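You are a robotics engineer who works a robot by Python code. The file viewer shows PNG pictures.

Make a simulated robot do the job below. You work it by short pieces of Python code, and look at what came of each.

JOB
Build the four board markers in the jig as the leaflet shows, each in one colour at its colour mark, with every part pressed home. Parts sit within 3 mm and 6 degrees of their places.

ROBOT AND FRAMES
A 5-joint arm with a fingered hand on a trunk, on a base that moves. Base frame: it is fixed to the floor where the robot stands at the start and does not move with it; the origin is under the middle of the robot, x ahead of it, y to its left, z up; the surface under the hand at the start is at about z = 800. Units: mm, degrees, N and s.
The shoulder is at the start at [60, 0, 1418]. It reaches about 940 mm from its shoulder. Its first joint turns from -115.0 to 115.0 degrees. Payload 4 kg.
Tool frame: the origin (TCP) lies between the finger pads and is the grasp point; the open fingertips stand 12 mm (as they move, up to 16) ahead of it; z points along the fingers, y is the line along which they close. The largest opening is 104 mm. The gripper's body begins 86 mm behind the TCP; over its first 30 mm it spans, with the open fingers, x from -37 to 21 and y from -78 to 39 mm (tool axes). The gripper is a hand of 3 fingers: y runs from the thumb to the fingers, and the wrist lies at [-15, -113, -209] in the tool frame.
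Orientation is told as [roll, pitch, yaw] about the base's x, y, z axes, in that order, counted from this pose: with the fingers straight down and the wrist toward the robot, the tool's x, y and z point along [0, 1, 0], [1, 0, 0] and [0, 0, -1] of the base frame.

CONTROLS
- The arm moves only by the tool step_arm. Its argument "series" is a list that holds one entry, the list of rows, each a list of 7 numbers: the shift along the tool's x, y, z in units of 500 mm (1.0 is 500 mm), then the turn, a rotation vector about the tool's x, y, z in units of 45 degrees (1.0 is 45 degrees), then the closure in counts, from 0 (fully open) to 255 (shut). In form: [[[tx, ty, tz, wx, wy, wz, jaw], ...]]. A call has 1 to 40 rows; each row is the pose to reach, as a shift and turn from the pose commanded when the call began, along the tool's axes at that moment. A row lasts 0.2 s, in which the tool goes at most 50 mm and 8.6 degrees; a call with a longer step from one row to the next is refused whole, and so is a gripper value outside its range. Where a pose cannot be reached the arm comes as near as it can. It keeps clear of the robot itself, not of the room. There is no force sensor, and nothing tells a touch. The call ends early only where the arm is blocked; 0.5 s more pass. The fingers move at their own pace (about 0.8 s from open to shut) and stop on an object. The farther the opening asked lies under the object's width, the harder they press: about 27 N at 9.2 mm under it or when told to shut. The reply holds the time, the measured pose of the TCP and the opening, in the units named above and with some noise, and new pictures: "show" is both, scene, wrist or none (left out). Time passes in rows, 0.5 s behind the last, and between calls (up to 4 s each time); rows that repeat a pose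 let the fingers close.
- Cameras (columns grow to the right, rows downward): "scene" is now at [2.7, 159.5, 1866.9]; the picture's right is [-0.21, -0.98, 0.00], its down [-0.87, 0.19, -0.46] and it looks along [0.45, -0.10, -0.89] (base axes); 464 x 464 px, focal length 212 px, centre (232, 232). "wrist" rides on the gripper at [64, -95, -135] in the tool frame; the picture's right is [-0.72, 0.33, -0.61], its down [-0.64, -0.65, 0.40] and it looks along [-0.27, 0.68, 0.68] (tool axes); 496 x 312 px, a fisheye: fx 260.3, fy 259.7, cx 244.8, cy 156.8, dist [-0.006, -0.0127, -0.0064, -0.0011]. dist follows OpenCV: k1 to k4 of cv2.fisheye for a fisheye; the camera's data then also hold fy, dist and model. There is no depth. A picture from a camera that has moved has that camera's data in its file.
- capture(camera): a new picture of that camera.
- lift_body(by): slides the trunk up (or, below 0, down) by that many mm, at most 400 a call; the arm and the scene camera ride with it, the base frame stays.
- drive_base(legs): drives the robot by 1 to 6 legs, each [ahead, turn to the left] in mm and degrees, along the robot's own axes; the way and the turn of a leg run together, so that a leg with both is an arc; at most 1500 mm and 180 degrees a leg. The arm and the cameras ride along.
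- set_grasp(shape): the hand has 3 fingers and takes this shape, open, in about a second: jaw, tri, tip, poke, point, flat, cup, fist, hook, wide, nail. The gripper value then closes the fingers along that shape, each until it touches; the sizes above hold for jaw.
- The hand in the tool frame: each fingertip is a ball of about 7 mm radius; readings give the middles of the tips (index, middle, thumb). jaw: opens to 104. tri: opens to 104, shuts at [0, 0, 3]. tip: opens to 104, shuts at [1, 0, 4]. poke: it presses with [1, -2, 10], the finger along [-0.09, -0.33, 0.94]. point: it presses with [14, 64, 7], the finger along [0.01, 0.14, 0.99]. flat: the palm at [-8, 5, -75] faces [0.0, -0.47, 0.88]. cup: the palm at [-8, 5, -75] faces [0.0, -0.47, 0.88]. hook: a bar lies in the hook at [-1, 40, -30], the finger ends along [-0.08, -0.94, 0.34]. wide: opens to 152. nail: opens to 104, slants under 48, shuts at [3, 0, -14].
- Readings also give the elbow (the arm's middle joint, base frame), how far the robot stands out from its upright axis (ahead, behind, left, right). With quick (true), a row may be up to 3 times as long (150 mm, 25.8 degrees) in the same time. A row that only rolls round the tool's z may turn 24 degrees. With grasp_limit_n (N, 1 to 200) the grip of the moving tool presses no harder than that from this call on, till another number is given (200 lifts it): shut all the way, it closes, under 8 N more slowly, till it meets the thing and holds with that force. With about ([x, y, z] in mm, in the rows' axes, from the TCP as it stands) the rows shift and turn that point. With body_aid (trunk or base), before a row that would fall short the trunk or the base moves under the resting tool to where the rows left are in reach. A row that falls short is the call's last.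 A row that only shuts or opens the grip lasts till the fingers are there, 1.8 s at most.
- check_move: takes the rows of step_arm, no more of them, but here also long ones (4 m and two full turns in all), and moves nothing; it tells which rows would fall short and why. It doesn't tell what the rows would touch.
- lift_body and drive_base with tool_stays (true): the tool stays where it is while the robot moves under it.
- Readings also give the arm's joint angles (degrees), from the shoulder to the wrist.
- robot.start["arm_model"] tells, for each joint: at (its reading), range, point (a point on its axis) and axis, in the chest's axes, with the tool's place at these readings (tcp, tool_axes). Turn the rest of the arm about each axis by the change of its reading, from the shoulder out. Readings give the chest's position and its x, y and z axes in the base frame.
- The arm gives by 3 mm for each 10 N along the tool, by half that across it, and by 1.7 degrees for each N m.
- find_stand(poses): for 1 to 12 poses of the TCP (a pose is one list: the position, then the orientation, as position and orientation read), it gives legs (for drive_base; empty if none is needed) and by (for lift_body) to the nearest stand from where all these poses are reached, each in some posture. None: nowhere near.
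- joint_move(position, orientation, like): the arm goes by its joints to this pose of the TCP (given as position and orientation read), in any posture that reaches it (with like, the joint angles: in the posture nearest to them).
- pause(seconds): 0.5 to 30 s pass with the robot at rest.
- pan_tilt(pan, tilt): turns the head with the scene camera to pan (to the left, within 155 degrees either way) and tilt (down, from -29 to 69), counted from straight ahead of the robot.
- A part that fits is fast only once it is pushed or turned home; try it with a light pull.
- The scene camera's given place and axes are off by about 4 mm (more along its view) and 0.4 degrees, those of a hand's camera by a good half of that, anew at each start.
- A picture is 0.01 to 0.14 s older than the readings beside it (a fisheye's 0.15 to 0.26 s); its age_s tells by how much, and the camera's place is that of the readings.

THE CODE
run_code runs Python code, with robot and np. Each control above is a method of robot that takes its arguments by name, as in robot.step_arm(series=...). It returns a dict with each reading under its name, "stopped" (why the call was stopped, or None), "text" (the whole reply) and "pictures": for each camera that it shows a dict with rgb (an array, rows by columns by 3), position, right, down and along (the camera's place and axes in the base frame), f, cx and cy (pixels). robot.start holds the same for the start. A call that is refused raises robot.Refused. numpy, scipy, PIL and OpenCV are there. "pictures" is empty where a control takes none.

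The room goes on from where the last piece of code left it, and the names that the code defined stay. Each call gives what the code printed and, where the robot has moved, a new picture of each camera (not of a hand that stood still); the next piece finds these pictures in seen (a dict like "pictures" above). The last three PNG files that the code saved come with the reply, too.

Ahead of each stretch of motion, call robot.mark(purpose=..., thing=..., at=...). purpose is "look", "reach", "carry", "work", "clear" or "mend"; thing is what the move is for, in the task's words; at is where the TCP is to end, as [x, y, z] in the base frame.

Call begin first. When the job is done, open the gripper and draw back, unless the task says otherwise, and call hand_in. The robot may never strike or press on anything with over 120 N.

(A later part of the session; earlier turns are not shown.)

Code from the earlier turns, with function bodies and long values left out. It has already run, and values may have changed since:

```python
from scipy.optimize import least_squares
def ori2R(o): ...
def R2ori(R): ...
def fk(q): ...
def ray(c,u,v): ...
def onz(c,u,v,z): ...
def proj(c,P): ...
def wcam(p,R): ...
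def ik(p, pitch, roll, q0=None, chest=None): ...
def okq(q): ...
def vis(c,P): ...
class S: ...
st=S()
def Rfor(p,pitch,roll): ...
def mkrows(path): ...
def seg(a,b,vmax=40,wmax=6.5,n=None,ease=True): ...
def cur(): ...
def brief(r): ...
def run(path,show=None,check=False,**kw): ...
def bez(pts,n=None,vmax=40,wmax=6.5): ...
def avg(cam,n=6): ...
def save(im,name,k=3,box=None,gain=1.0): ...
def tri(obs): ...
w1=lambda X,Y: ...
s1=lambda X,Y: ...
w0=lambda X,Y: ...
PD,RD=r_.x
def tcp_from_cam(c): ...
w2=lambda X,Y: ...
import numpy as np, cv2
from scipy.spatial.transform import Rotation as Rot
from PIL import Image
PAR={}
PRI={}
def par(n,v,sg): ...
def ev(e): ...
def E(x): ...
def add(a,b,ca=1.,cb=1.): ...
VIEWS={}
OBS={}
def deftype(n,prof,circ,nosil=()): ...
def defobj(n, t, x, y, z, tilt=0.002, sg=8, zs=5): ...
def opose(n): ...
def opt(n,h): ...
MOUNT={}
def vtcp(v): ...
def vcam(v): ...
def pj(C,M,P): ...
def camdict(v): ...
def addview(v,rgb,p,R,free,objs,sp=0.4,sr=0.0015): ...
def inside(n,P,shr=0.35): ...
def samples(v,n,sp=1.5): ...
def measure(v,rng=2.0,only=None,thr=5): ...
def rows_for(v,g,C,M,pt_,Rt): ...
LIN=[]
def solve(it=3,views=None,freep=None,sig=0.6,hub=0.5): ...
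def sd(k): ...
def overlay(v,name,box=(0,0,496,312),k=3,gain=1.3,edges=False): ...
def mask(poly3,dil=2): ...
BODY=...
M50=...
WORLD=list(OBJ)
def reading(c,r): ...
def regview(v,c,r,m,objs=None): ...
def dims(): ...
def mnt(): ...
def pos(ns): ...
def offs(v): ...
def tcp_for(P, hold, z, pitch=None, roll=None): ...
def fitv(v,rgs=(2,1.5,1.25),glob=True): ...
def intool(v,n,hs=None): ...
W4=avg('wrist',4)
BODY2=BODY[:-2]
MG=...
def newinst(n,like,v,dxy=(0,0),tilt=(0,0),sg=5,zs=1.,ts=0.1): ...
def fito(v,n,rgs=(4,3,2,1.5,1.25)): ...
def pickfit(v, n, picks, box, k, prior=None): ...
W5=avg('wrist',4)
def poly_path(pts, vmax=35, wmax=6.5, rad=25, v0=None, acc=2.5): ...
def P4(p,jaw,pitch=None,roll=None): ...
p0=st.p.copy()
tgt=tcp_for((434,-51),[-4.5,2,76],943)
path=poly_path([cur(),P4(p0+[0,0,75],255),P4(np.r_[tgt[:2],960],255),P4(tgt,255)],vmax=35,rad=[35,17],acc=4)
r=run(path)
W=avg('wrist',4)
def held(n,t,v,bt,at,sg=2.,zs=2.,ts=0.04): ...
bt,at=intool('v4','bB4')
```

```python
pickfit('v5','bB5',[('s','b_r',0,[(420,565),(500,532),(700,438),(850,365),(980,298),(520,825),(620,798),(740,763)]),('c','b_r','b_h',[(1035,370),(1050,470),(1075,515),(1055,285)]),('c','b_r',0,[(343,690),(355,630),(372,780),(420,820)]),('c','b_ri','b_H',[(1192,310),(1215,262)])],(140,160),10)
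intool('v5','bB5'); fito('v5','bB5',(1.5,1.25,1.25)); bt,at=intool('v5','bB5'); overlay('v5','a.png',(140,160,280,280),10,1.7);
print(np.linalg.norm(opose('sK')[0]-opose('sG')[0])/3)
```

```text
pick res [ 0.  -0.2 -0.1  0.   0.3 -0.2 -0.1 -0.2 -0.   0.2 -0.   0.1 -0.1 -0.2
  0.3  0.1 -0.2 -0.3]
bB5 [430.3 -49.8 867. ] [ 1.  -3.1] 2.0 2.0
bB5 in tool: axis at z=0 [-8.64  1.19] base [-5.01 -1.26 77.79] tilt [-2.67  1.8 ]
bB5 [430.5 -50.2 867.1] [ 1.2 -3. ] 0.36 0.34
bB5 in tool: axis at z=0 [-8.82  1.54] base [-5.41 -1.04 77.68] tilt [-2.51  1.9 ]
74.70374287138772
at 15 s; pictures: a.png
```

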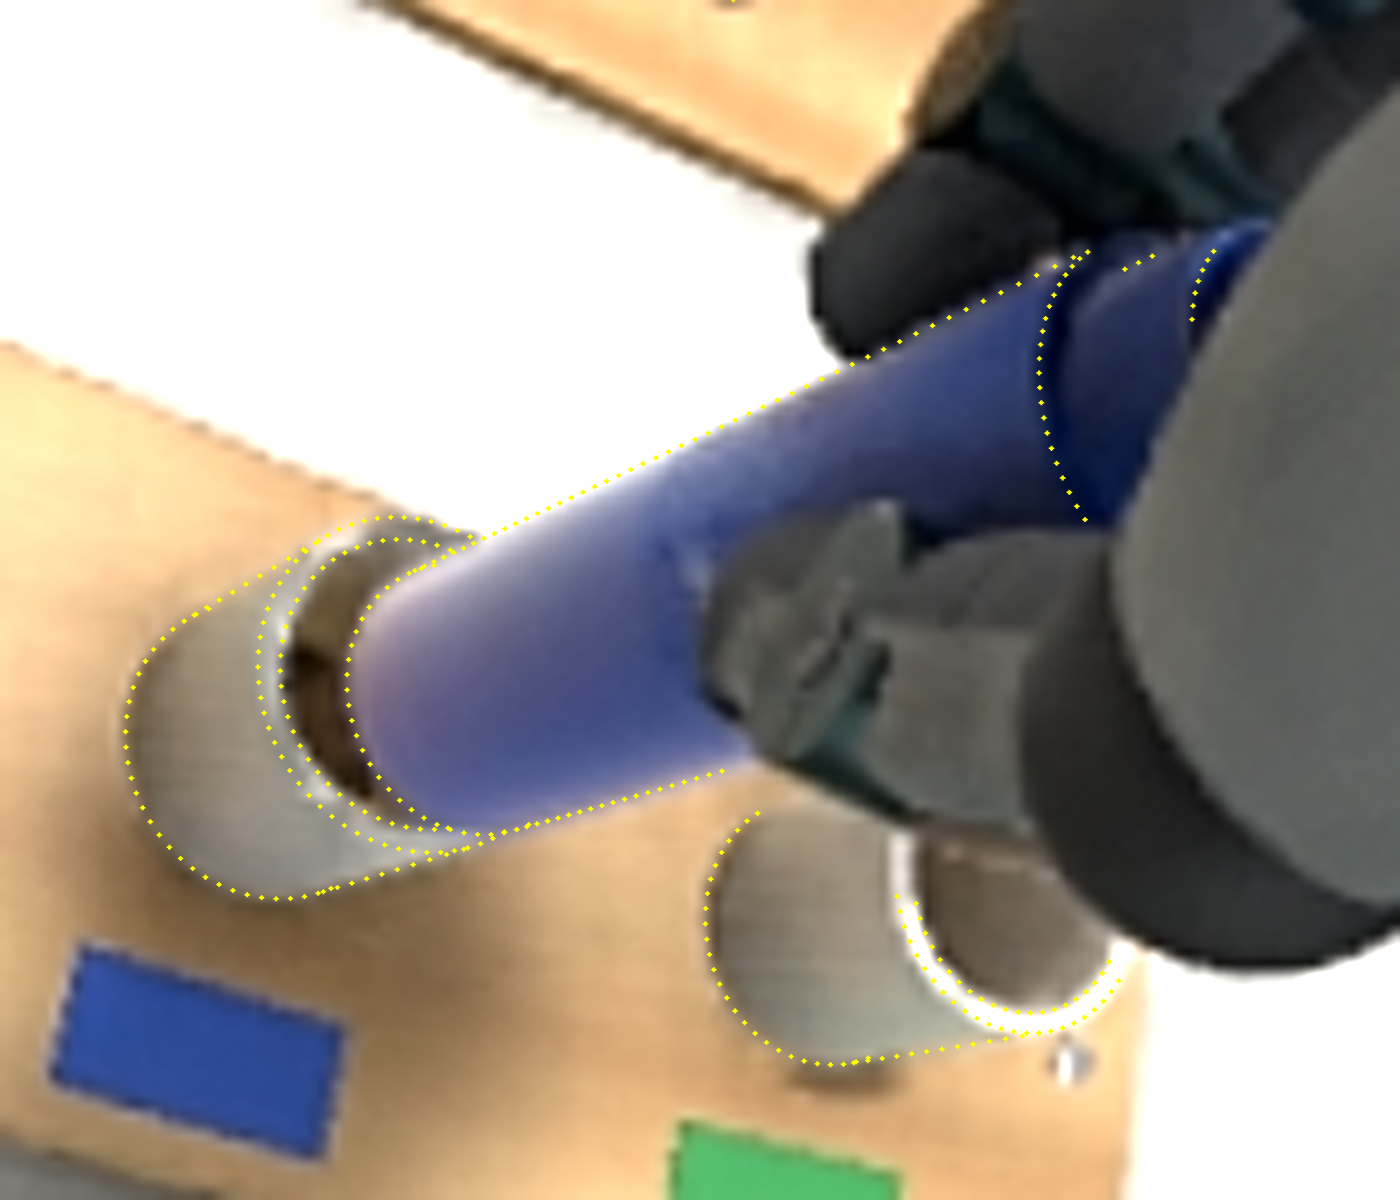

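```python
def solve_place(bt,at,B,axis=(0,0,1),dR=None):
    bt=np.array(bt,float); at=np.array(at,float); B=np.array(B,float); dR=np.eye(3) if dR is None else dR
    def f(x):
        q=[x[0],x[1],0,x[2],0,x[3]-x[1]-x[2],x[4]]; p,R,_=fk(q); R=R@dR
        return np.r_[p+st.chest+R@bt-B,((R@at)-axis)[:2]*300]
    q0=ik(B+[0,0,bt[2]],PD,RD,chest=st.chest)[0]
    x=least_squares(f,[q0[0],q0[1],q0[3],PD,RD]).x; q=[x[0],x[1],0,x[2],0,x[3]-x[1]-x[2],x[4]]
    return fk(q)[0]+st.chest,x[3],x[4]
def dRof(v): return VIEWS[v]['raw'][0]['Rcmd'].T@vtcp(v)[1]
def look(v,m,r=None,n=4):
    W=avg('wrist',n); regview(v,W,r or st.last,m,list(WORLD)); return W
def quickfit(v,skip=()):
    for n in skip: VIEWS[v]['skip'].add((n,None))
    fitv(v,(1.75,1.25),glob=False)
    for n in skip: VIEWS[v]['skip'].discard((n,None))
B=opose('sB')[0].copy(); B[2]=853.5
p,pi,ro=solve_place(bt,at,B,dR=dRof('v5')); tgt=p-offs('v5'); print(tgt,pi,ro)
robot.mark(purpose='carry',thing='blue barrel',at=tgt.tolist())
r=run(seg(cur(),(tgt,pi,ro,255),n=4))
look('v6',MG); held('bB6','barrel','v6',bt,at); quickfit('v6',['bB6']); fito('v6','bB6',(2,1.5,1.25)); intool('v6','bB6'); pos(['sB']); overlay('v6','a.png',(140,160,280,280),10,1.7);
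```

```text
[435.63274811 -42.47900435 929.00579753] 141.30156983208576 -4.385170509086821
{'time_s': 16.2, 'position': [436.5, -42.2, 930.6], 'orientation': [-2.5, -1.5, -5.4], 'width': 19.1, 'joint angles': [8.4, 72.4, 0.0, 126.0, 0.0, -57.1, -3.9], 'chest position': [0.5, 1.1, 1417.4], 'stopped': None}
  err [0.9 0.3 1.6] [ 0.2  0.1 -0.4]
{'v6': 0.19}
v6 dpose [-0.59, -0.59, -0.46] [ 0.04 -0.08  0.  ] offs [ 0.01 -0.06  0.97]
bB6 [436.  -51.3 852.4] [ 0.4 -0.2] 0.42 0.37
bB6 in tool: axis at z=0 [-8.92  1.77] base [-5.48 -1.07 77.86] tilt [-2.52  2.09]
sB [435.6 -50.4 811.4] [ 0. -0.] 0.0 0.0
at 16 s; pictures: scene, wrist, a.png
```

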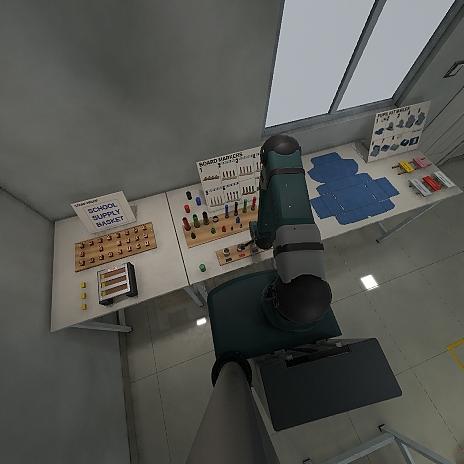

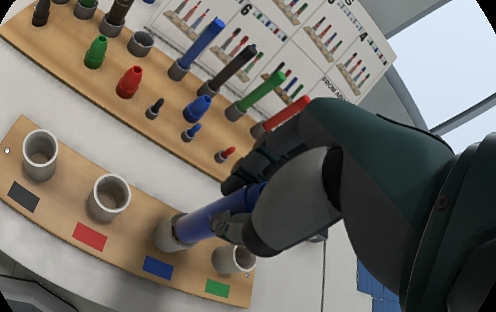

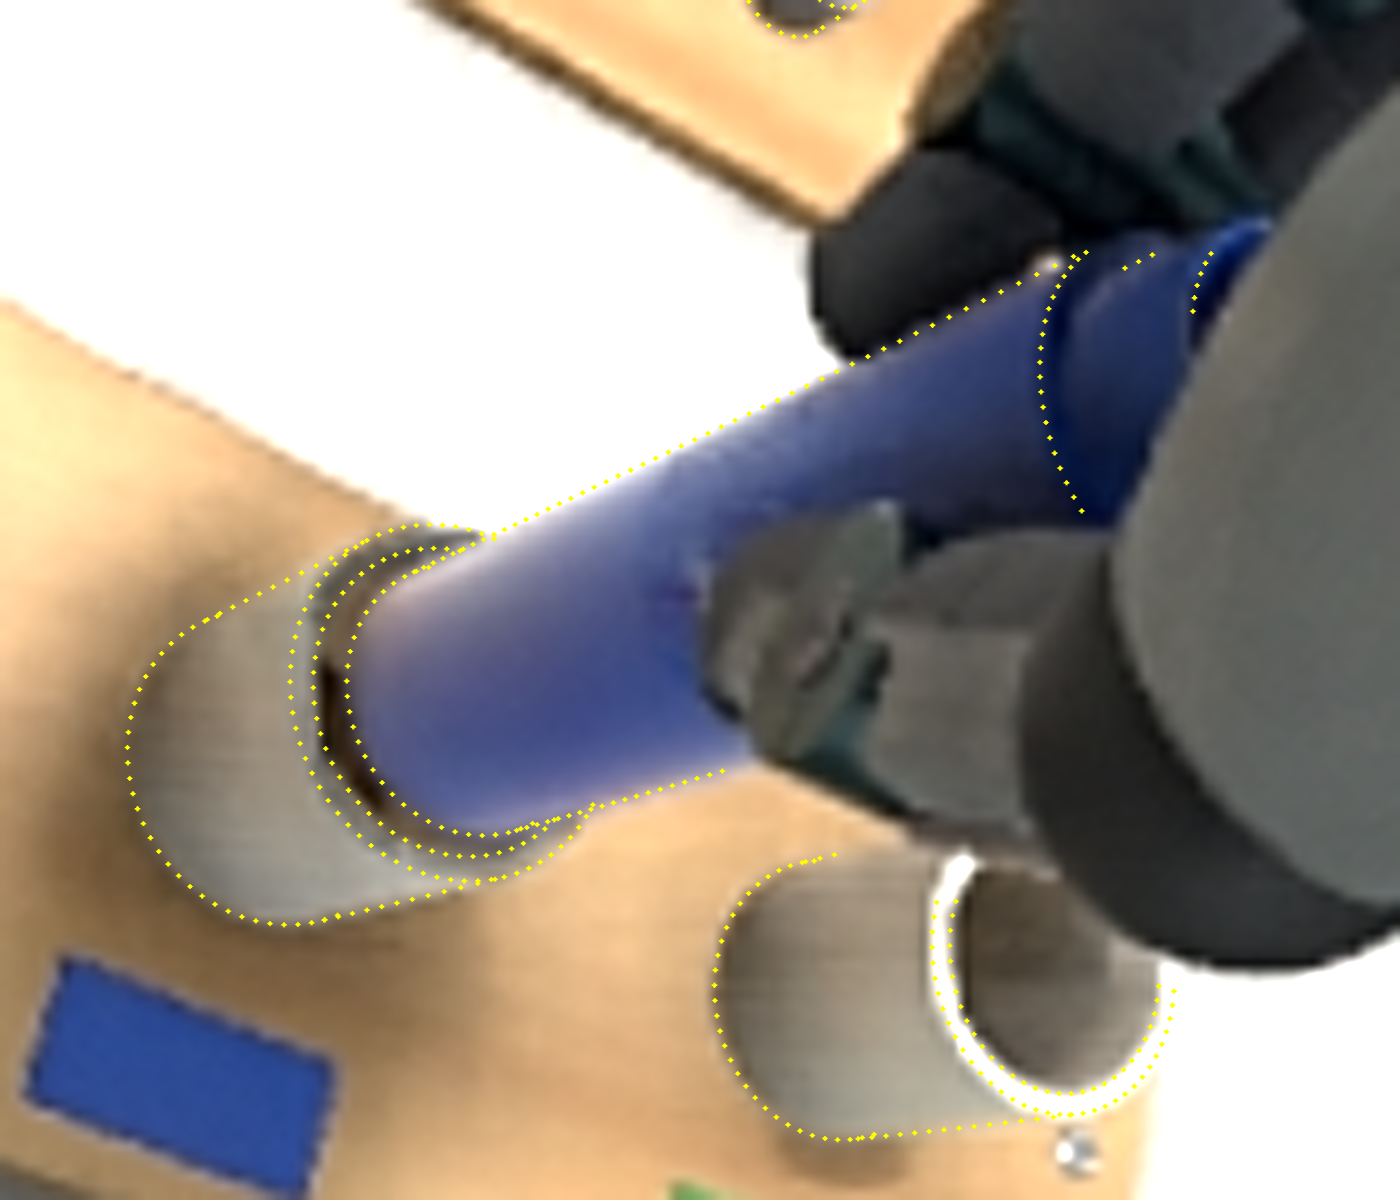

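```python
bt,at=intool('v6','bB6')
p0=st.p.copy(); p1=p0+[-0.4,0.9,-4]; tgt=p0+[-0.4,0.9,-44]
robot.mark(purpose='work',thing='blue barrel',at=tgt.tolist())
r=run(poly_path([cur(),(p1,st.pitch,st.roll,255),(tgt,st.pitch,st.roll,255)],vmax=8,rad=2,acc=2)); print(r['fingertips'])
look('v7',MG); held('bB7','barrel','v7',bt,at); quickfit('v7',['bB7']); fito('v7','bB7',(3,2,1.5,1.25)); intool('v7','bB7'); pos(['sB']); overlay('v7','a.png',(140,160,280,280),10,1.7);
```

```text
bB6 in tool: axis at z=0 [-8.92  1.77] base [-5.48 -1.07 77.86] tilt [-2.52  2.09]
{'time_s': 18.3, 'position': [434.5, -42.1, 887.9], 'orientation': [-2.7, -1.8, -4.9], 'width': 18.8, 'joint angles': [8.3, 80.0, 0.0, 119.4, 0.0, -58.2, -4.2], 'chest position': [0.2, 1.1, 1417.5], 'stopped': None}
  err [-0.7 -0.5  2.9] [ 0.  -0.2 -0. ]
[[5.4, 12.8, 3.3], [-12.3, 18.2, 2.8], [-0.7, -13.7, 1.9]]
{'v7': 0.19}
v7 dpose [0.34, -0.11, -0.67] [ 0.08 -0.06 -0.02] offs [0.45 0.31 1.9 ]
bB7 [435.5 -50.9 810.4] [0.7 0.5] 1.48 1.07
bB7 in tool: axis at z=0 [-8.88  1.65] base [-6.3  -1.74 76.86] tilt [-1.91  2.52]
sB [435.6 -50.4 811.4] [ 0. -0.] 0.0 0.0
at 18 s; pictures: scene, wrist, a.png
```

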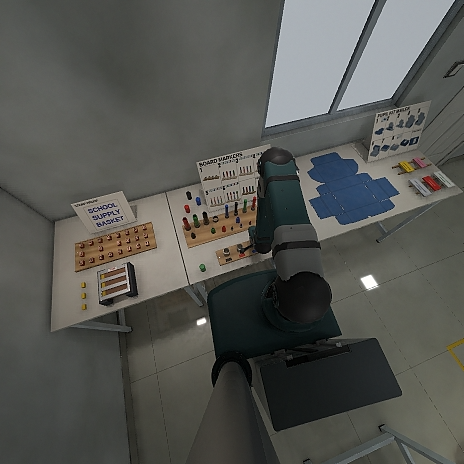

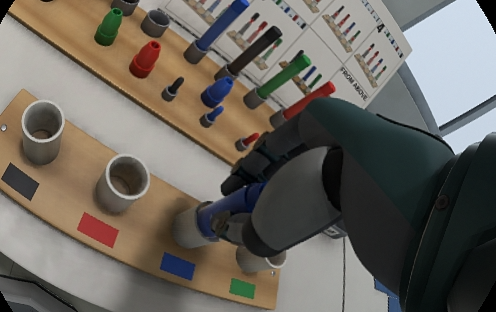

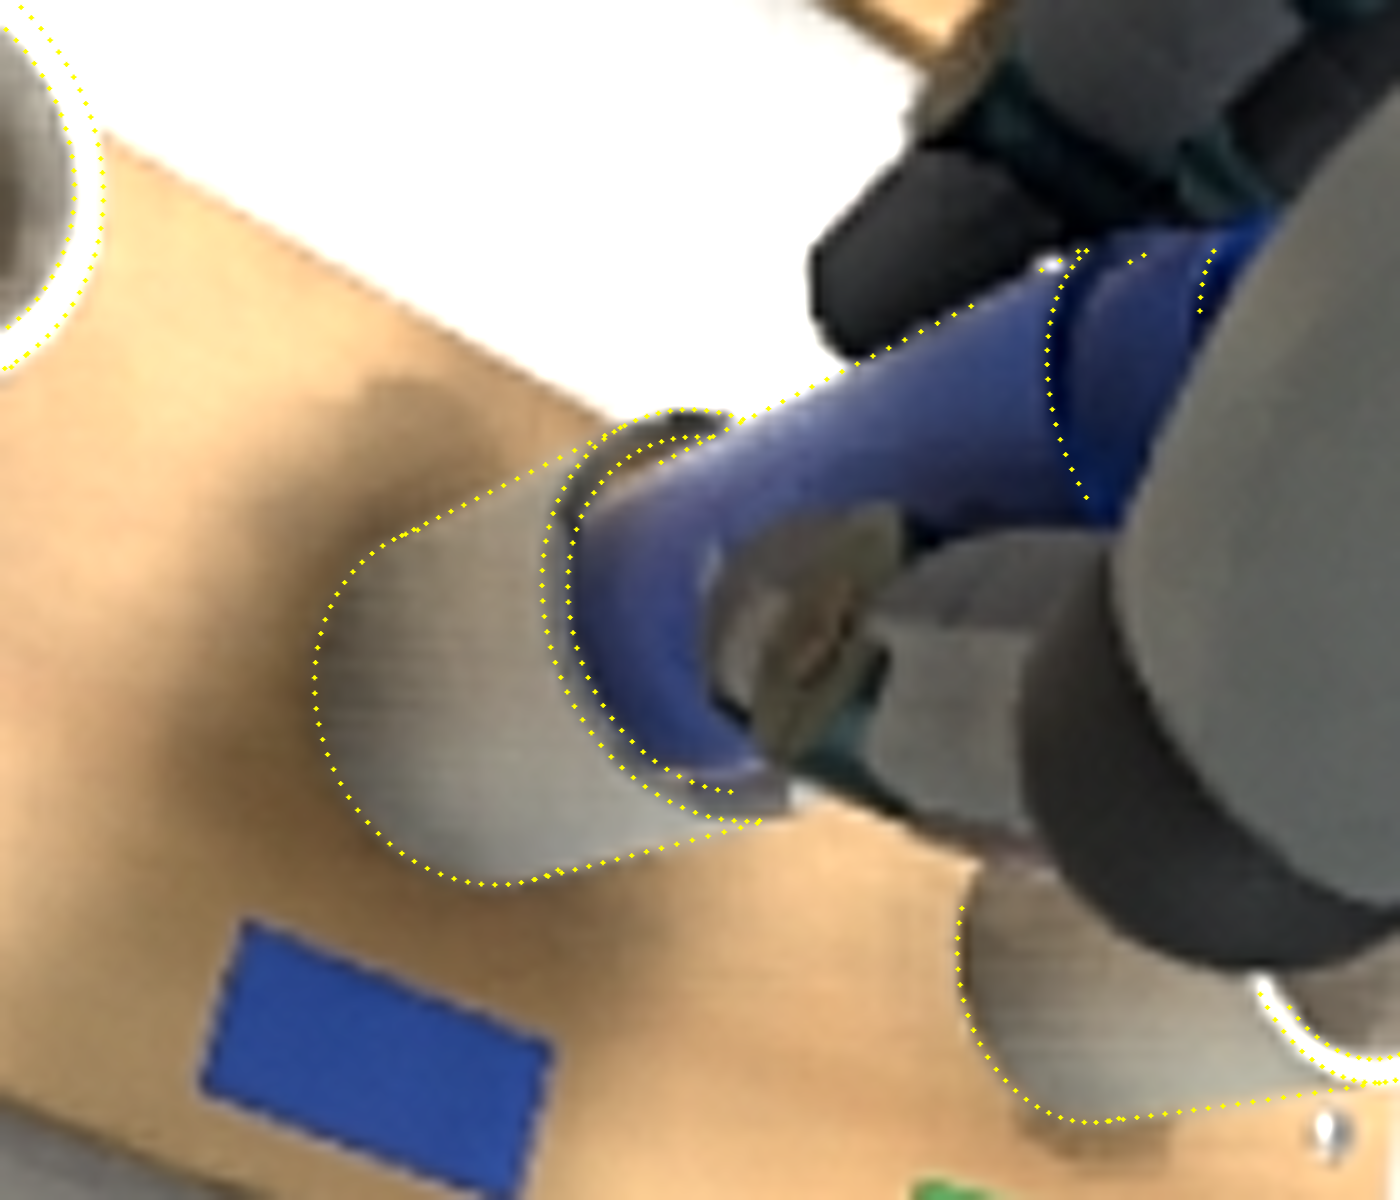

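```python
bt,at=intool('v7','bB7')
tgt=st.p+[0,0,-6]
robot.mark(purpose='work',thing='blue barrel',at=tgt.tolist())
r=run(seg(cur(),(tgt,st.pitch,st.roll,255),n=3)); print(r['fingertips'])
look('v8',MG); held('bB8','barrel','v8',bt,at,zs=4); quickfit('v8',['bB8']); fito('v8','bB8',(4,3,2,1.5,1.25)); intool('v8','bB8'); overlay('v8','a.png',(140,160,280,280),8,1.7);
```

```text
bB7 in tool: axis at z=0 [-8.88  1.65] base [-6.3  -1.74 76.86] tilt [-1.91  2.52]
{'time_s': 19.4, 'position': [437.8, -41.1, 880.8], 'orientation': [-2.6, -1.9, -4.8], 'width': 16.1, 'joint angles': [8.2, 80.9, 0.0, 118.3, 0.0, -58.2, -4.2], 'chest position': [0.9, 1.5, 1418.6], 'stopped': None}
  err [2.6 0.5 1.8] [ 0.1 -0.3  0.1]
[[4.9, 5.3, 0.5], [-10.9, 16.4, 2.8], [7.2, -3.1, -1.2]]
{'v8': 0.19}
v8 dpose [-1.47, -0.77, 1.03] [ 0.   -0.03 -0.05] offs [1.6  0.68 3.94]
bB8 [438.5 -49.6 805.2] [0.4 0.2] 1.69 1.26
bB8 in tool: axis at z=0 [-8.23  2.84] base [-5.09 -0.25 78.05] tilt [-2.3   2.26]
at 19 s; pictures: scene, wrist, a.png
```

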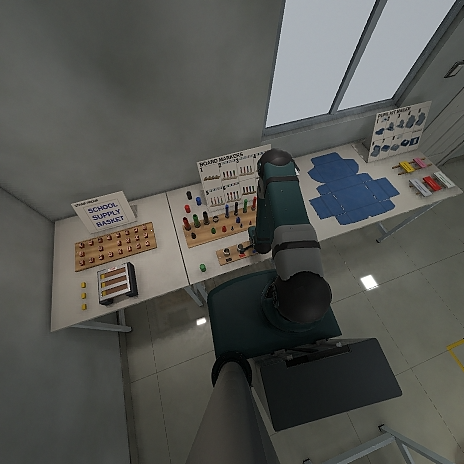

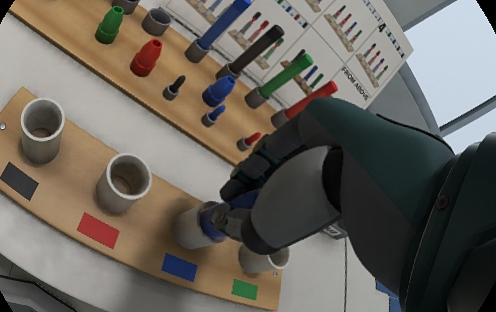

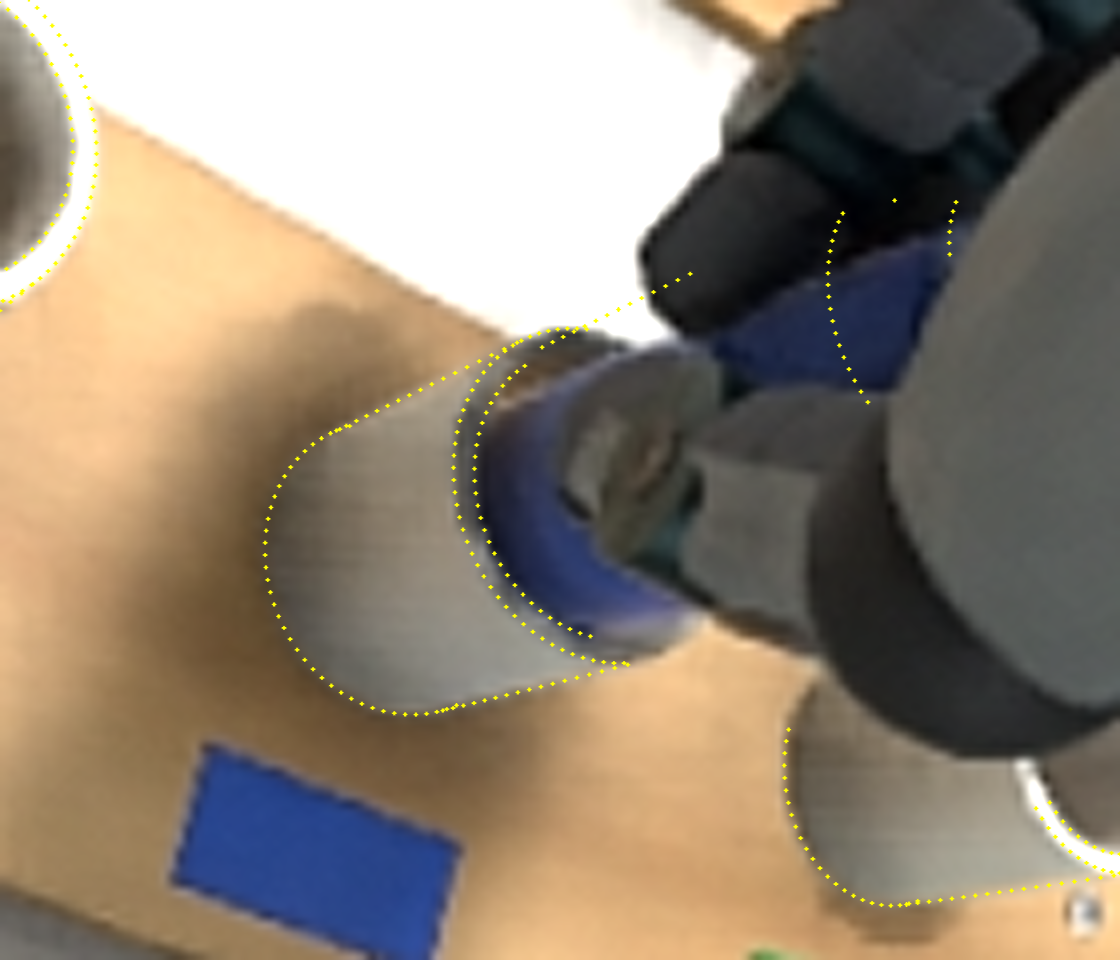

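```python
VIEWS['v8']['skip'].add(('bB8',None)); OBS['v8']=[]; VIEWS['v7']['skip'].add(('bB7',None)); measure('v7',1.25)
p0=st.p.copy(); tgt=np.array([432,-45,960.])
robot.mark(purpose='clear',thing='blue barrel',at=tgt.tolist())
path=[(p0+[0,0,2],st.pitch,st.roll,125),(p0+[0,0,4],st.pitch,st.roll,125)]
path+=poly_path([path[-1],P4(tgt,125)],vmax=30)
r=run(path); print(r['fingertips'])
b=opose('sB')[0]; defobj('jbB','barrel',b[0],b[1],b[2],tilt=0.05,sg=1,zs=3); WORLD.append('jbB')
look('v9',M50); quickfit('v9',['jbB']); overlay('v9','a.png',(120,140,280,280),8,1.7);
```

```text
{'time_s': 21.4, 'position': [430.0, -44.6, 960.2], 'orientation': [0.2, 0.0, -9.4], 'width': 53.2, 'joint angles': [9.3, 66.5, 0.0, 130.4, 0.0, -53.9, 0.2], 'chest position': [-0.3, 0.8, 1418.7], 'stopped': None}
  err [-2.   0.4  0.2] [ 0.2 -0.  -0. ]
[[5.6, 33.5, 4.1], [-10.9, 34.2, 4.6], [-0.5, -35.4, 2.5]]
{'v9': 0.3}
v9 dpose [1.17, -0.58, -1.33] [-0.12 -0.2  -0.03] offs [-0.43  0.2  -0.79]
at 21 s; pictures: scene, wrist, a.png
```

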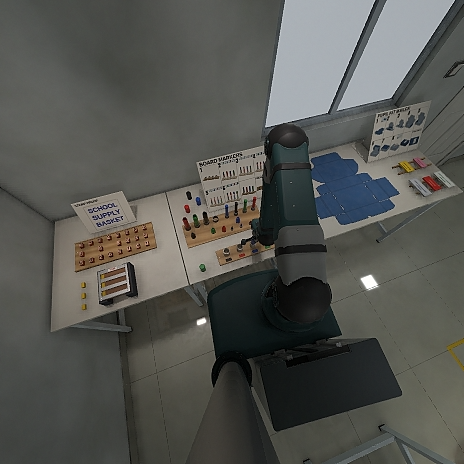

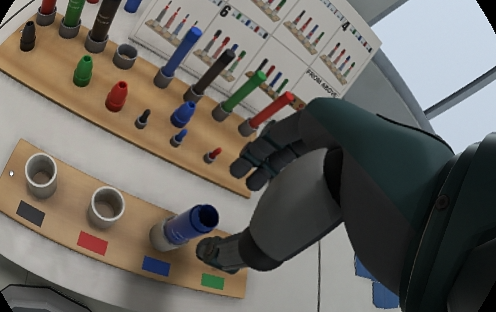

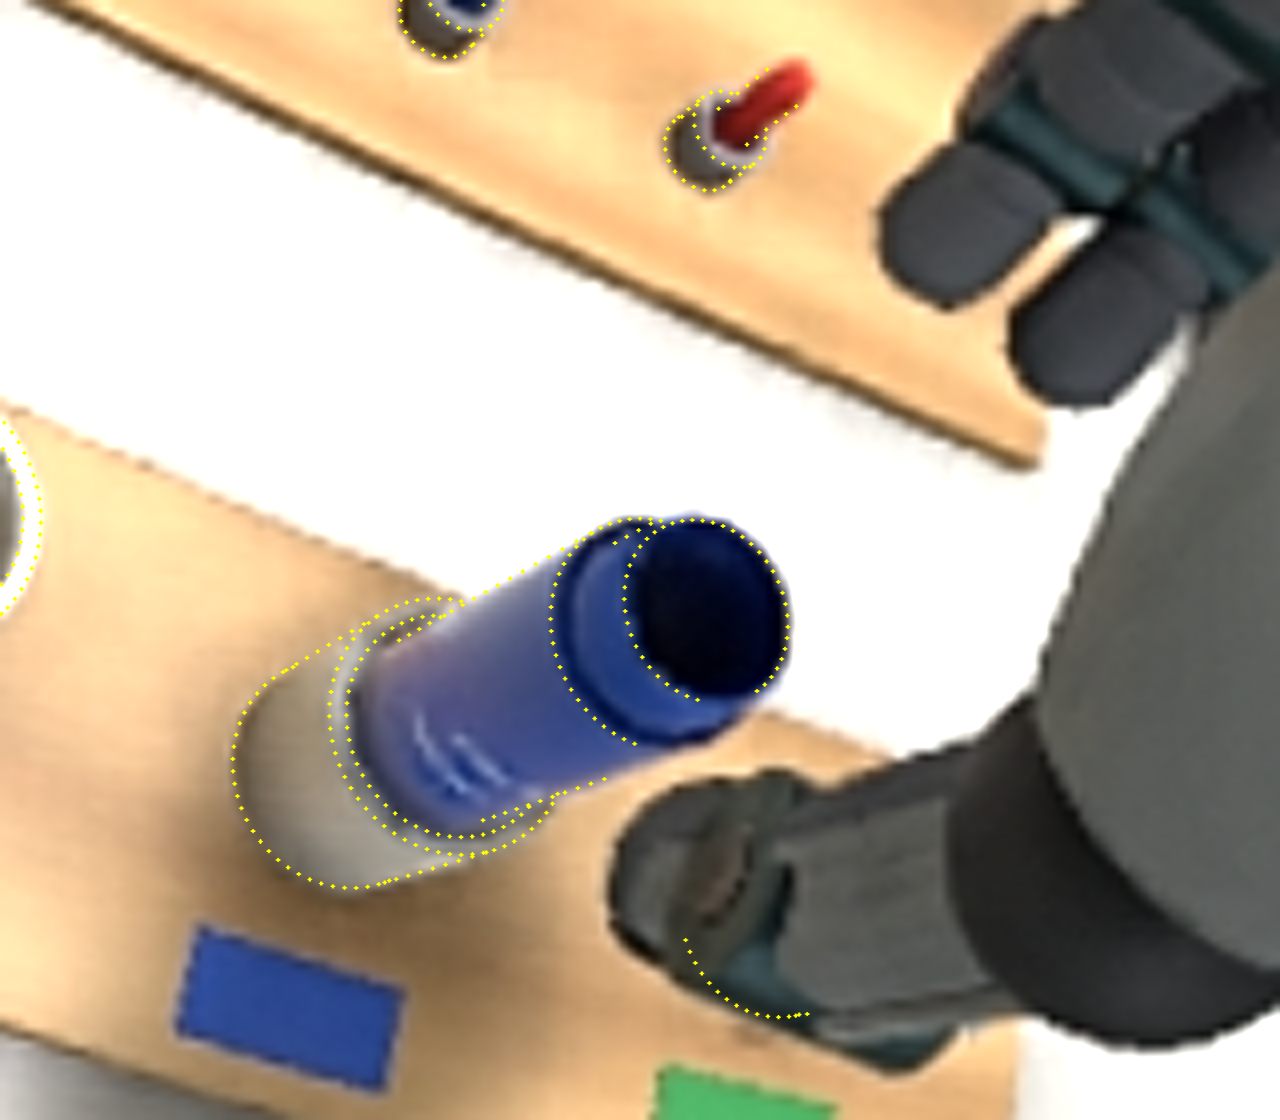

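```python
M53=mask(BODY+[(715,822),(670,812),(600,778),(586,750),(595,722),(640,707),(675,712),(725,697),(750,675),(755,640),(785,580),(750,575),(733,548),(700,535),(688,503),(715,472),(720,452),(780,402),(810,362)])
VIEWS['v9']['free']=M53
for v in VIEWS:
    for i in range(3): PRI[f'{v}.t{i}']=(0,0.7)
VIEWS['v9']['skip'].add(('jbB',None)); fitv('v9',(2.5,2,1.5,1.25),glob=False); VIEWS['v9']['skip'].clear()
fito('v9','jbB',(2,1.5,1.25)); print(solve(2)); mnt(); dims(); pos(['jbB','sK','sR','sB','sG','bK','bG','bR'])
for v in VIEWS: print(v,'dpose',[round(float(PAR[f'{v}.t{i}']),2) for i in range(3)],'offs',offs(v).round(1) if v!='v0' else '')
overlay('v9','a.png');
```

```text
{'v9': 0.19}
v9 dpose [1.42, -0.81, -2.34] [-0.11 -0.37 -0.  ] offs [-0.18 -0.02 -1.8 ]
jbB [435.6 -50.5 811.2] [ 0.2 -0. ] 0.71 0.65
{'v0': 0.17, 'v1': 0.19, 'v2': 0.17, 'v3': 0.16, 'v4': 0.16, 'v5': 0.17, 'v6': 0.18, 'v7': 0.17, 'v9': 0.18}
mount [-2.46, -0.87, -1.44] [0.6, 0.61, 0.9] [-0.17  0.26 -0.12] 0.0008
{'zt': 798.6, 'zb': 807.0, 'zj': 811.0, 'b_r': 12.9, 'b_h': 94.7, 'b_rn': 10.7, 'b_H': 105.2, 'b_ri': 9.8, 'hb_r': 17.4, 'hb_ri': 15.5, 'hb_h': 21.8, 'c_r': 8.2, 'c_H': 112.3, 'hc_r': 12.7, 'hc_ri': 10.8, 'hc_h': 26.0, 'k_r': 12.8, 'k_h': 12.4, 'k_r2': 12.8, 'k_rt': 6.7, 'k_H': 42.0, 'k_ri': 4.9, 'k_rm': 10.3, 'k_hm': 30.3, 'n_r': 4.0, 'n_h': 29.4, 'n_H': 36.0, 'hn_r': 7.5, 'hn_ri': 5.0, 'hn_h': 10.7, 'p_r': 13.7, 'p_rt': 13.9, 'p_h': 21.9, 'p_H': 50.3, 's_r': 17.0, 's_ri': 14.8, 's_h': 40.1}
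jbB [435.9 -50.1 811.7] [0.4 0. ] 0.77 0.74
sK [417.6  98.5 811. ] [ 0. -0.] 0.57 0.58
sR [427.   24.1 811. ] [-0. -0.] 0.56 0.56
sB [436.4 -50.3 811. ] [ 0. -0.] 0.57 0.57
sG [ 445.8 -124.6  811. ] [-0.  0.] 0.6 0.63
bK [632.2 173.7 807. ] [ 0.1 -0. ] 0.8 0.73
bG [625.3 228.1 807. ] [0.  0.1] 0.82 0.78
bR [618.6 282.7 807. ] [-0.1 -0.1] 0.84 0.84
v0 dpose [0.08, 0.2, -0.31] offs 
v1 dpose [-0.75, 0.97, 0.3] offs [-3.2  0.8  2.4]
v2 dpose [0.24, -0.27, 0.68] offs [ 1.  -2.3  1.5]
v3 dpose [-0.71, -0.23, 0.51] offs [ 1.1 -0.3  2.2]
v4 dpose [0.81, 0.38, -0.75] offs [ 1.4 -0.7  1.1]
v5 dpose [0.03, 0.07, 1.28] offs [-1.   1.2  2.6]
v6 dpose [-0.81, -0.43, 0.19] offs [-0.2  0.1  1.6]
v7 dpose [0.08, 0.02, -0.14] offs [0.2 0.4 2.4]
v8 dpose [0.0, 0.0, 0.0] offs [3.1 1.4 2.9]
v9 dpose [1.24, -0.57, -1.64] offs [-0.4  0.2 -1.1]
at 21 s; pictures: a.png
```

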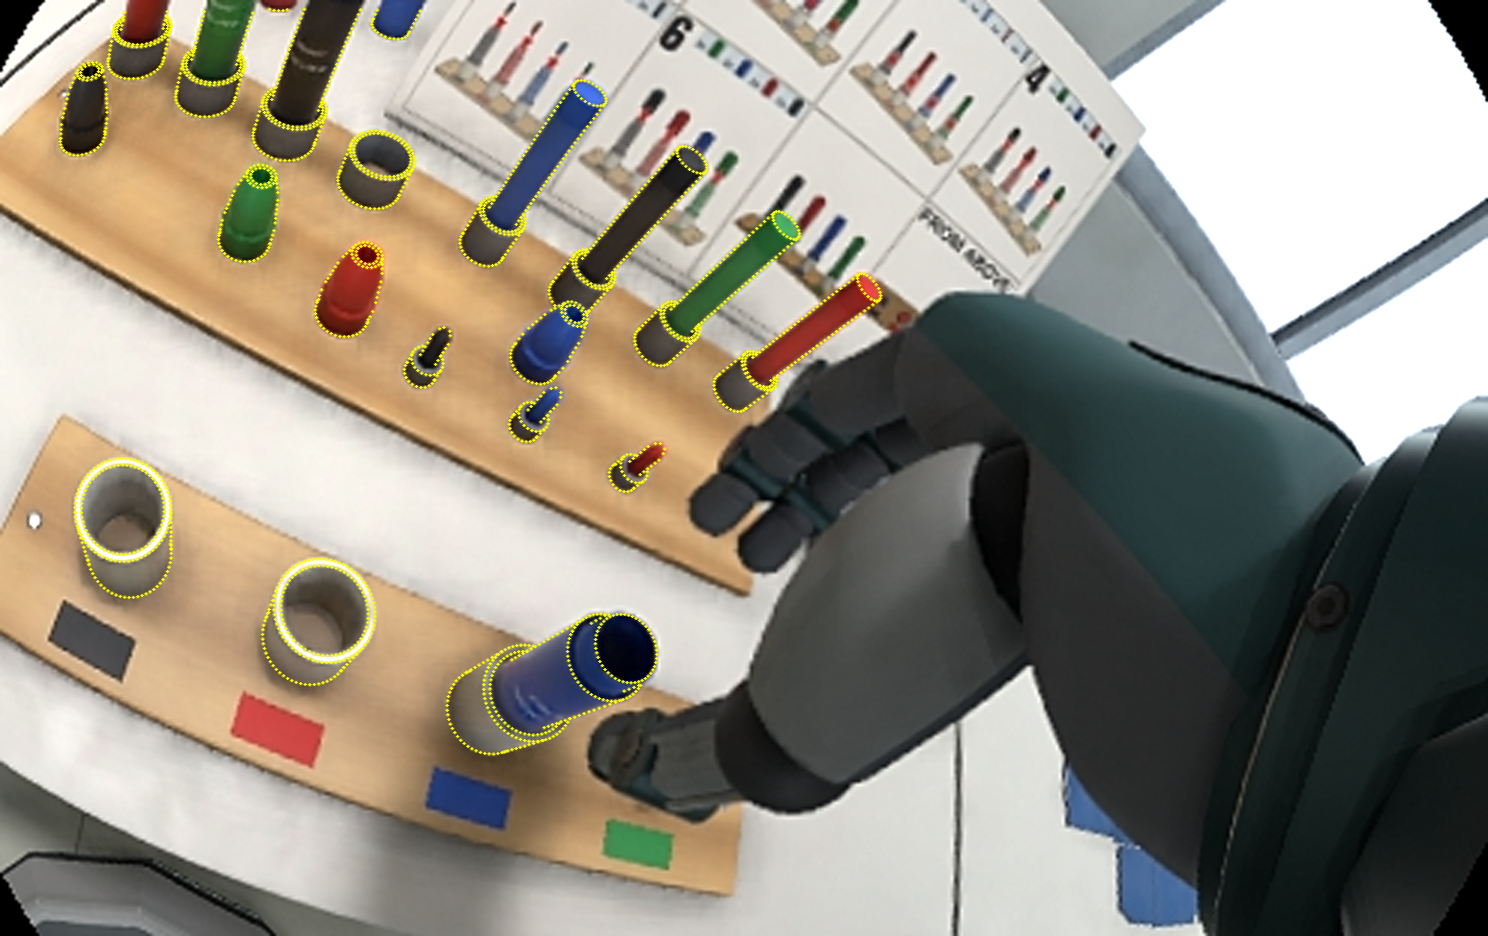

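```python
def hold1(path,n=1): return path+[path[-1]]*n
def reach(n,name,z,off,hold=(-0.5,0.8,0),zc=960,jaw=125,dz=40):
    tgt=tcp_for(opose(n)[0],hold,z)-np.array(off)
    pts=[cur()]
    if st.p[2]<zc-3: pts.append(P4(np.r_[st.p[:2],zc],jaw))
    pts+=[P4(np.r_[tgt[:2],zc],jaw),P4(tgt,jaw)]
    path=hold1(poly_path(pts,vmax=40,rad=dz,acc=4))
    robot.mark(purpose='reach',thing=name,at=tgt.tolist()); return run(path)
r=reach('bK','black barrel',887,(1.3,-0.5,1.5),zc=965,dz=35)
look('v10',M53); quickfit('v10'); intool('v10','bK'); print(r['fingertips']); overlay('v10','a.png');
```

```text
{'time_s': 24.7, 'position': [632.7, 173.4, 885.2], 'orientation': [0.2, 0.0, 15.2], 'width': 53.2, 'joint angles': [-15.5, 83.2, 0.0, 79.2, 0.0, -19.3, 0.4], 'chest position': [-0.2, 0.9, 1418.7], 'stopped': None}
  err [ 2.7 -1.1 -0.3] [ 0.2  0.1 -0.3]
{'v10': 0.18}
v10 dpose [-0.22, 0.12, 0.36] [0.   0.02 0.02] offs [2.23 1.04 0.21]
bK in tool: axis at z=0 [-1.83 -0.38] base [-2.18 -0.42 78.75] tilt [0.26 0.03]
[[5.6, 33.5, 4.1], [-10.9, 34.2, 4.6], [-0.5, -35.4, 2.5]]
at 25 s; pictures: scene, wrist, a.png
```

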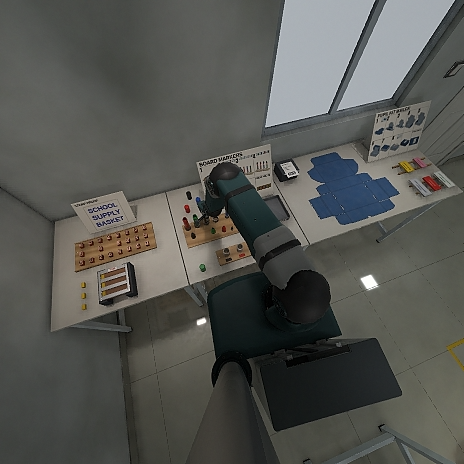

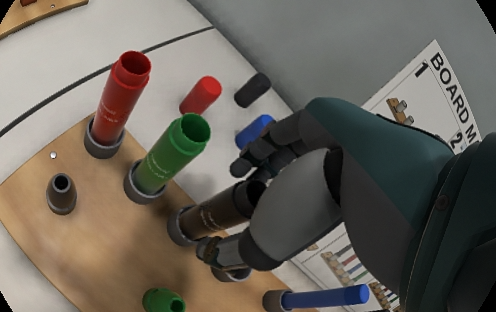

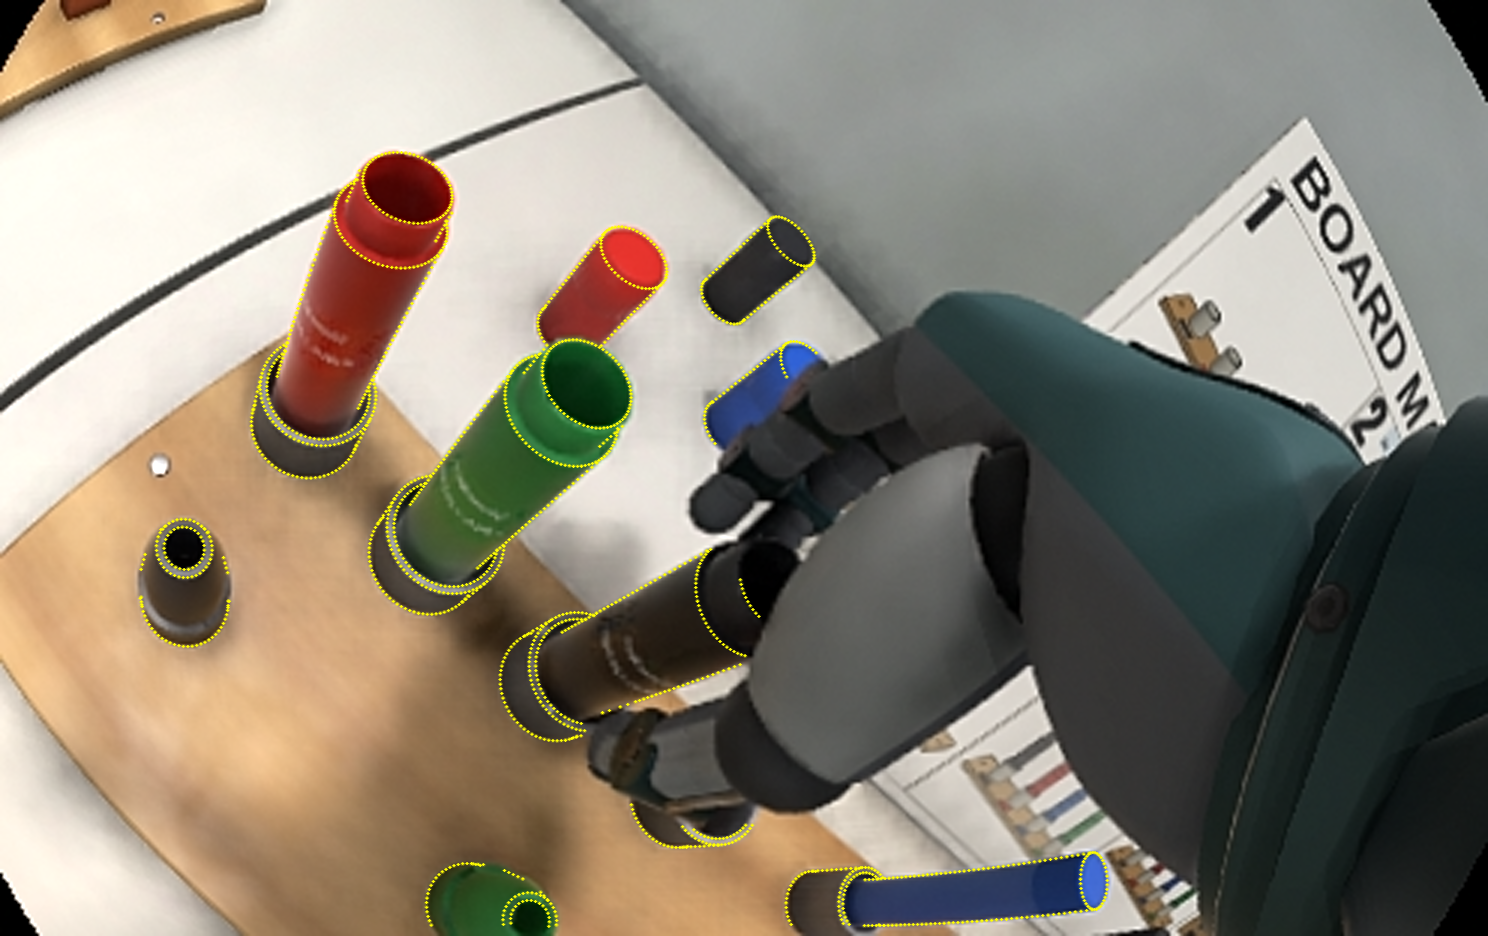

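```python
def close(v,n,want,lim=7,pre=160):
    p,R=vtcp(v); b,a,_,_=opose(n); bt=R.T@(b-p); at=R.T@a; x0=bt-at*(bt[2]-3)/at[2]
    d=np.r_[x0[:2]-np.array(want),0]; tgt=st.p+st.R@d; print('shift',d.round(2))
    r=run([(tgt,st.pitch,st.roll,pre),(tgt,st.pitch,st.roll,pre),(tgt,st.pitch,st.roll,255)],grasp_limit_n=lim); print(r['fingertips']); return bt-d,at
bt,at=close('v10','bK',(-0.3,0.5))
WORLD.remove('bK'); look('v11',MG); held('bK11','barrel','v11',bt,at); quickfit('v11',['bK11']); overlay('v11','a.png',(140,150,290,270),9,2.2);
```

```text
shift [-1.54 -0.88  0.  ]
{'time_s': 26.7, 'position': [630.0, 171.5, 887.1], 'orientation': [0.1, 0.0, 15.1], 'width': 19.4, 'joint angles': [-15.3, 82.9, 0.0, 79.8, 0.0, -19.7, 0.2], 'chest position': [-0.2, 0.9, 1418.7], 'stopped': None}
  err [ 0.4 -1.3  1.6] [ 0.1  0.  -0.3]
[[5.7, 15.2, 3.7], [-11.4, 12.0, 3.5], [0.0, -20.8, 2.4]]
{'v11': 0.17}
v11 dpose [0.67, 0.76, -0.74] [ 0.02 -0.02 -0.03] offs [1.76 0.75 0.45]
at 27 s; pictures: scene, wrist, a.png
```

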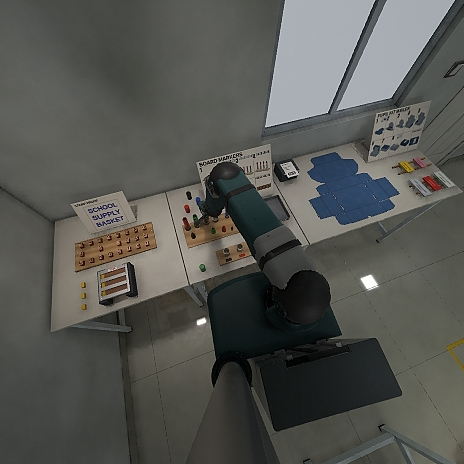

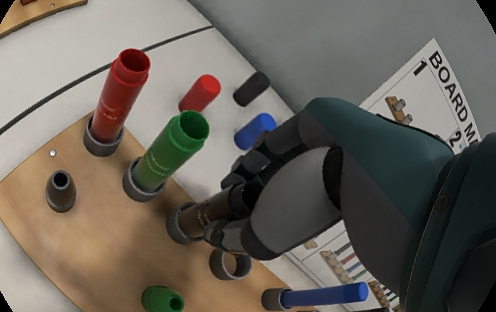

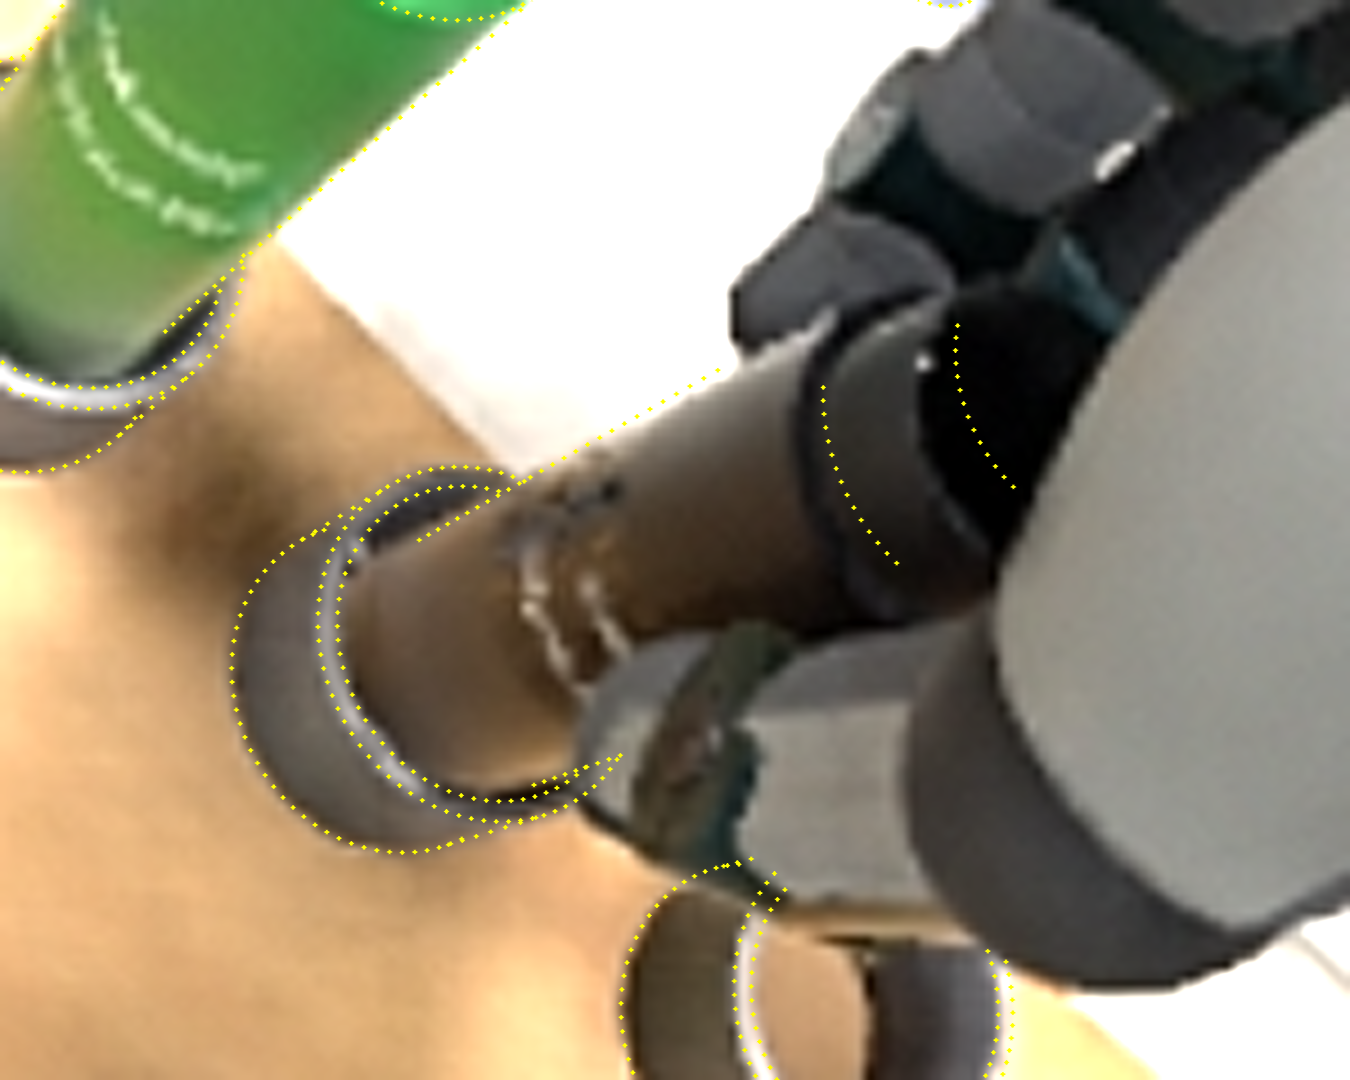

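```python
def tipcenter(ft):
    F=np.array(ft)[:,:2]; A=2*(F[:2]-F[2]); b=(F[:2]**2).sum(1)-(F[2]**2).sum(); c=np.linalg.solve(A,b); return c,np.linalg.norm(F[2]-c)
def toolcam():
    t=np.array([PAR[f'm.t{i}'] for i in range(3)]); w_=np.array([PAR[f'm.r{i}'] for i in range(3)])
    return MOUNT['p']+t,Rot.from_rotvec(w_).as_matrix()@MOUNT['R']
def handmask(ft,dil=1,mid=True):
    C,M=toolcam(); m=np.zeros((312,496),np.uint8); th=np.array(ft[2],float)
    def circ(P,r):
        u=pj(C,M,P)[0]; R_=r*260/np.linalg.norm(P-C); a=np.linspace(0,2*np.pi,24); return u+R_*np.stack([np.cos(a),np.sin(a)],1)
    def hull(*c): cv2.fillConvexPoly(m,np.round((cv2.convexHull(np.vstack(c).astype(np.float32))[:,0]-.5)*8).astype(np.int32),1,shift=3)
    k=(th[1]+20.8)/-14.6
    kn=th+[0,-8+4*min(k,1.5),-17]
    hull(circ(th,7.8),circ(kn,9.3))
    by=np.clip(k,-1,1)*5
    hull(circ(kn,9.),np.array([(750,645+by*5),(800,700),(760,770+by*6),(722,740+by*7)])/3)
    cv2.fillPoly(m,[np.round(np.array(BODY2+[(835,778+by*5),(790,785+by*5),(745,765+by*5),(718,725+by*4),(718,685+by*4),(748,645+by*5),(755,620),(780,572),(830,505),(890,460),(800,470),(790,400),(810,365)])/3).astype(np.int32)],1)
    ix=np.array(ft[0],float)
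    hull(circ(ix,8),circ(ix+[0,9,-14],9)); hull(circ(ix+[0,9,-14],9),np.array([(790,390),(915,325),(900,450),(820,510)])/3)
    m=cv2.dilate(m,np.ones((2*dil+1,2*dil+1),np.uint8)); yy,xx=np.mgrid[:312,:496]; m[np.hypot(xx-245,yy-157)>272]=1
    return 1-m
def showmask(v,m,box=(170,110,330,280),k=5):
    im=VIEWS[v]['rgb']*1.8; im=im.copy(); im[m==0]=im[m==0]*.8+[50,0,0]
    return np.clip(cv2.resize(im[box[1]:box[3],box[0]:box[2]],None,fx=k,fy=k,interpolation=cv2.INTER_NEAREST),0,255).astype(np.uint8)
Image.fromarray(np.hstack([showmask(v,handmask(VIEWS[v]['raw'][1]['fingertips']),k=4) for v in ('v10','v11','v6')])).save('b.png')
VIEWS['v11']['free']=handmask(st.last['fingertips'])
c,rr=tipcenter(st.last['fingertips']); at=np.r_[c,3]-bt; at/=np.linalg.norm(at)
held('bK11','barrel','v11',bt,at); fito('v11','bK11',(2.5,2,1.5,1.25)); bt,at=intool('v11','bK11'); overlay('v11','a.png',(140,150,290,270),9,2.2);
```

```text
bK11 [631.  173.6 807.9] [-2.2 -0.7] 1.06 0.44
bK11 in tool: axis at z=0 [ 0.04 -3.49] base [-0.17 -0.3  78.09] tilt [ 0.15 -2.34]
at 27 s; pictures: b.png, a.png
```

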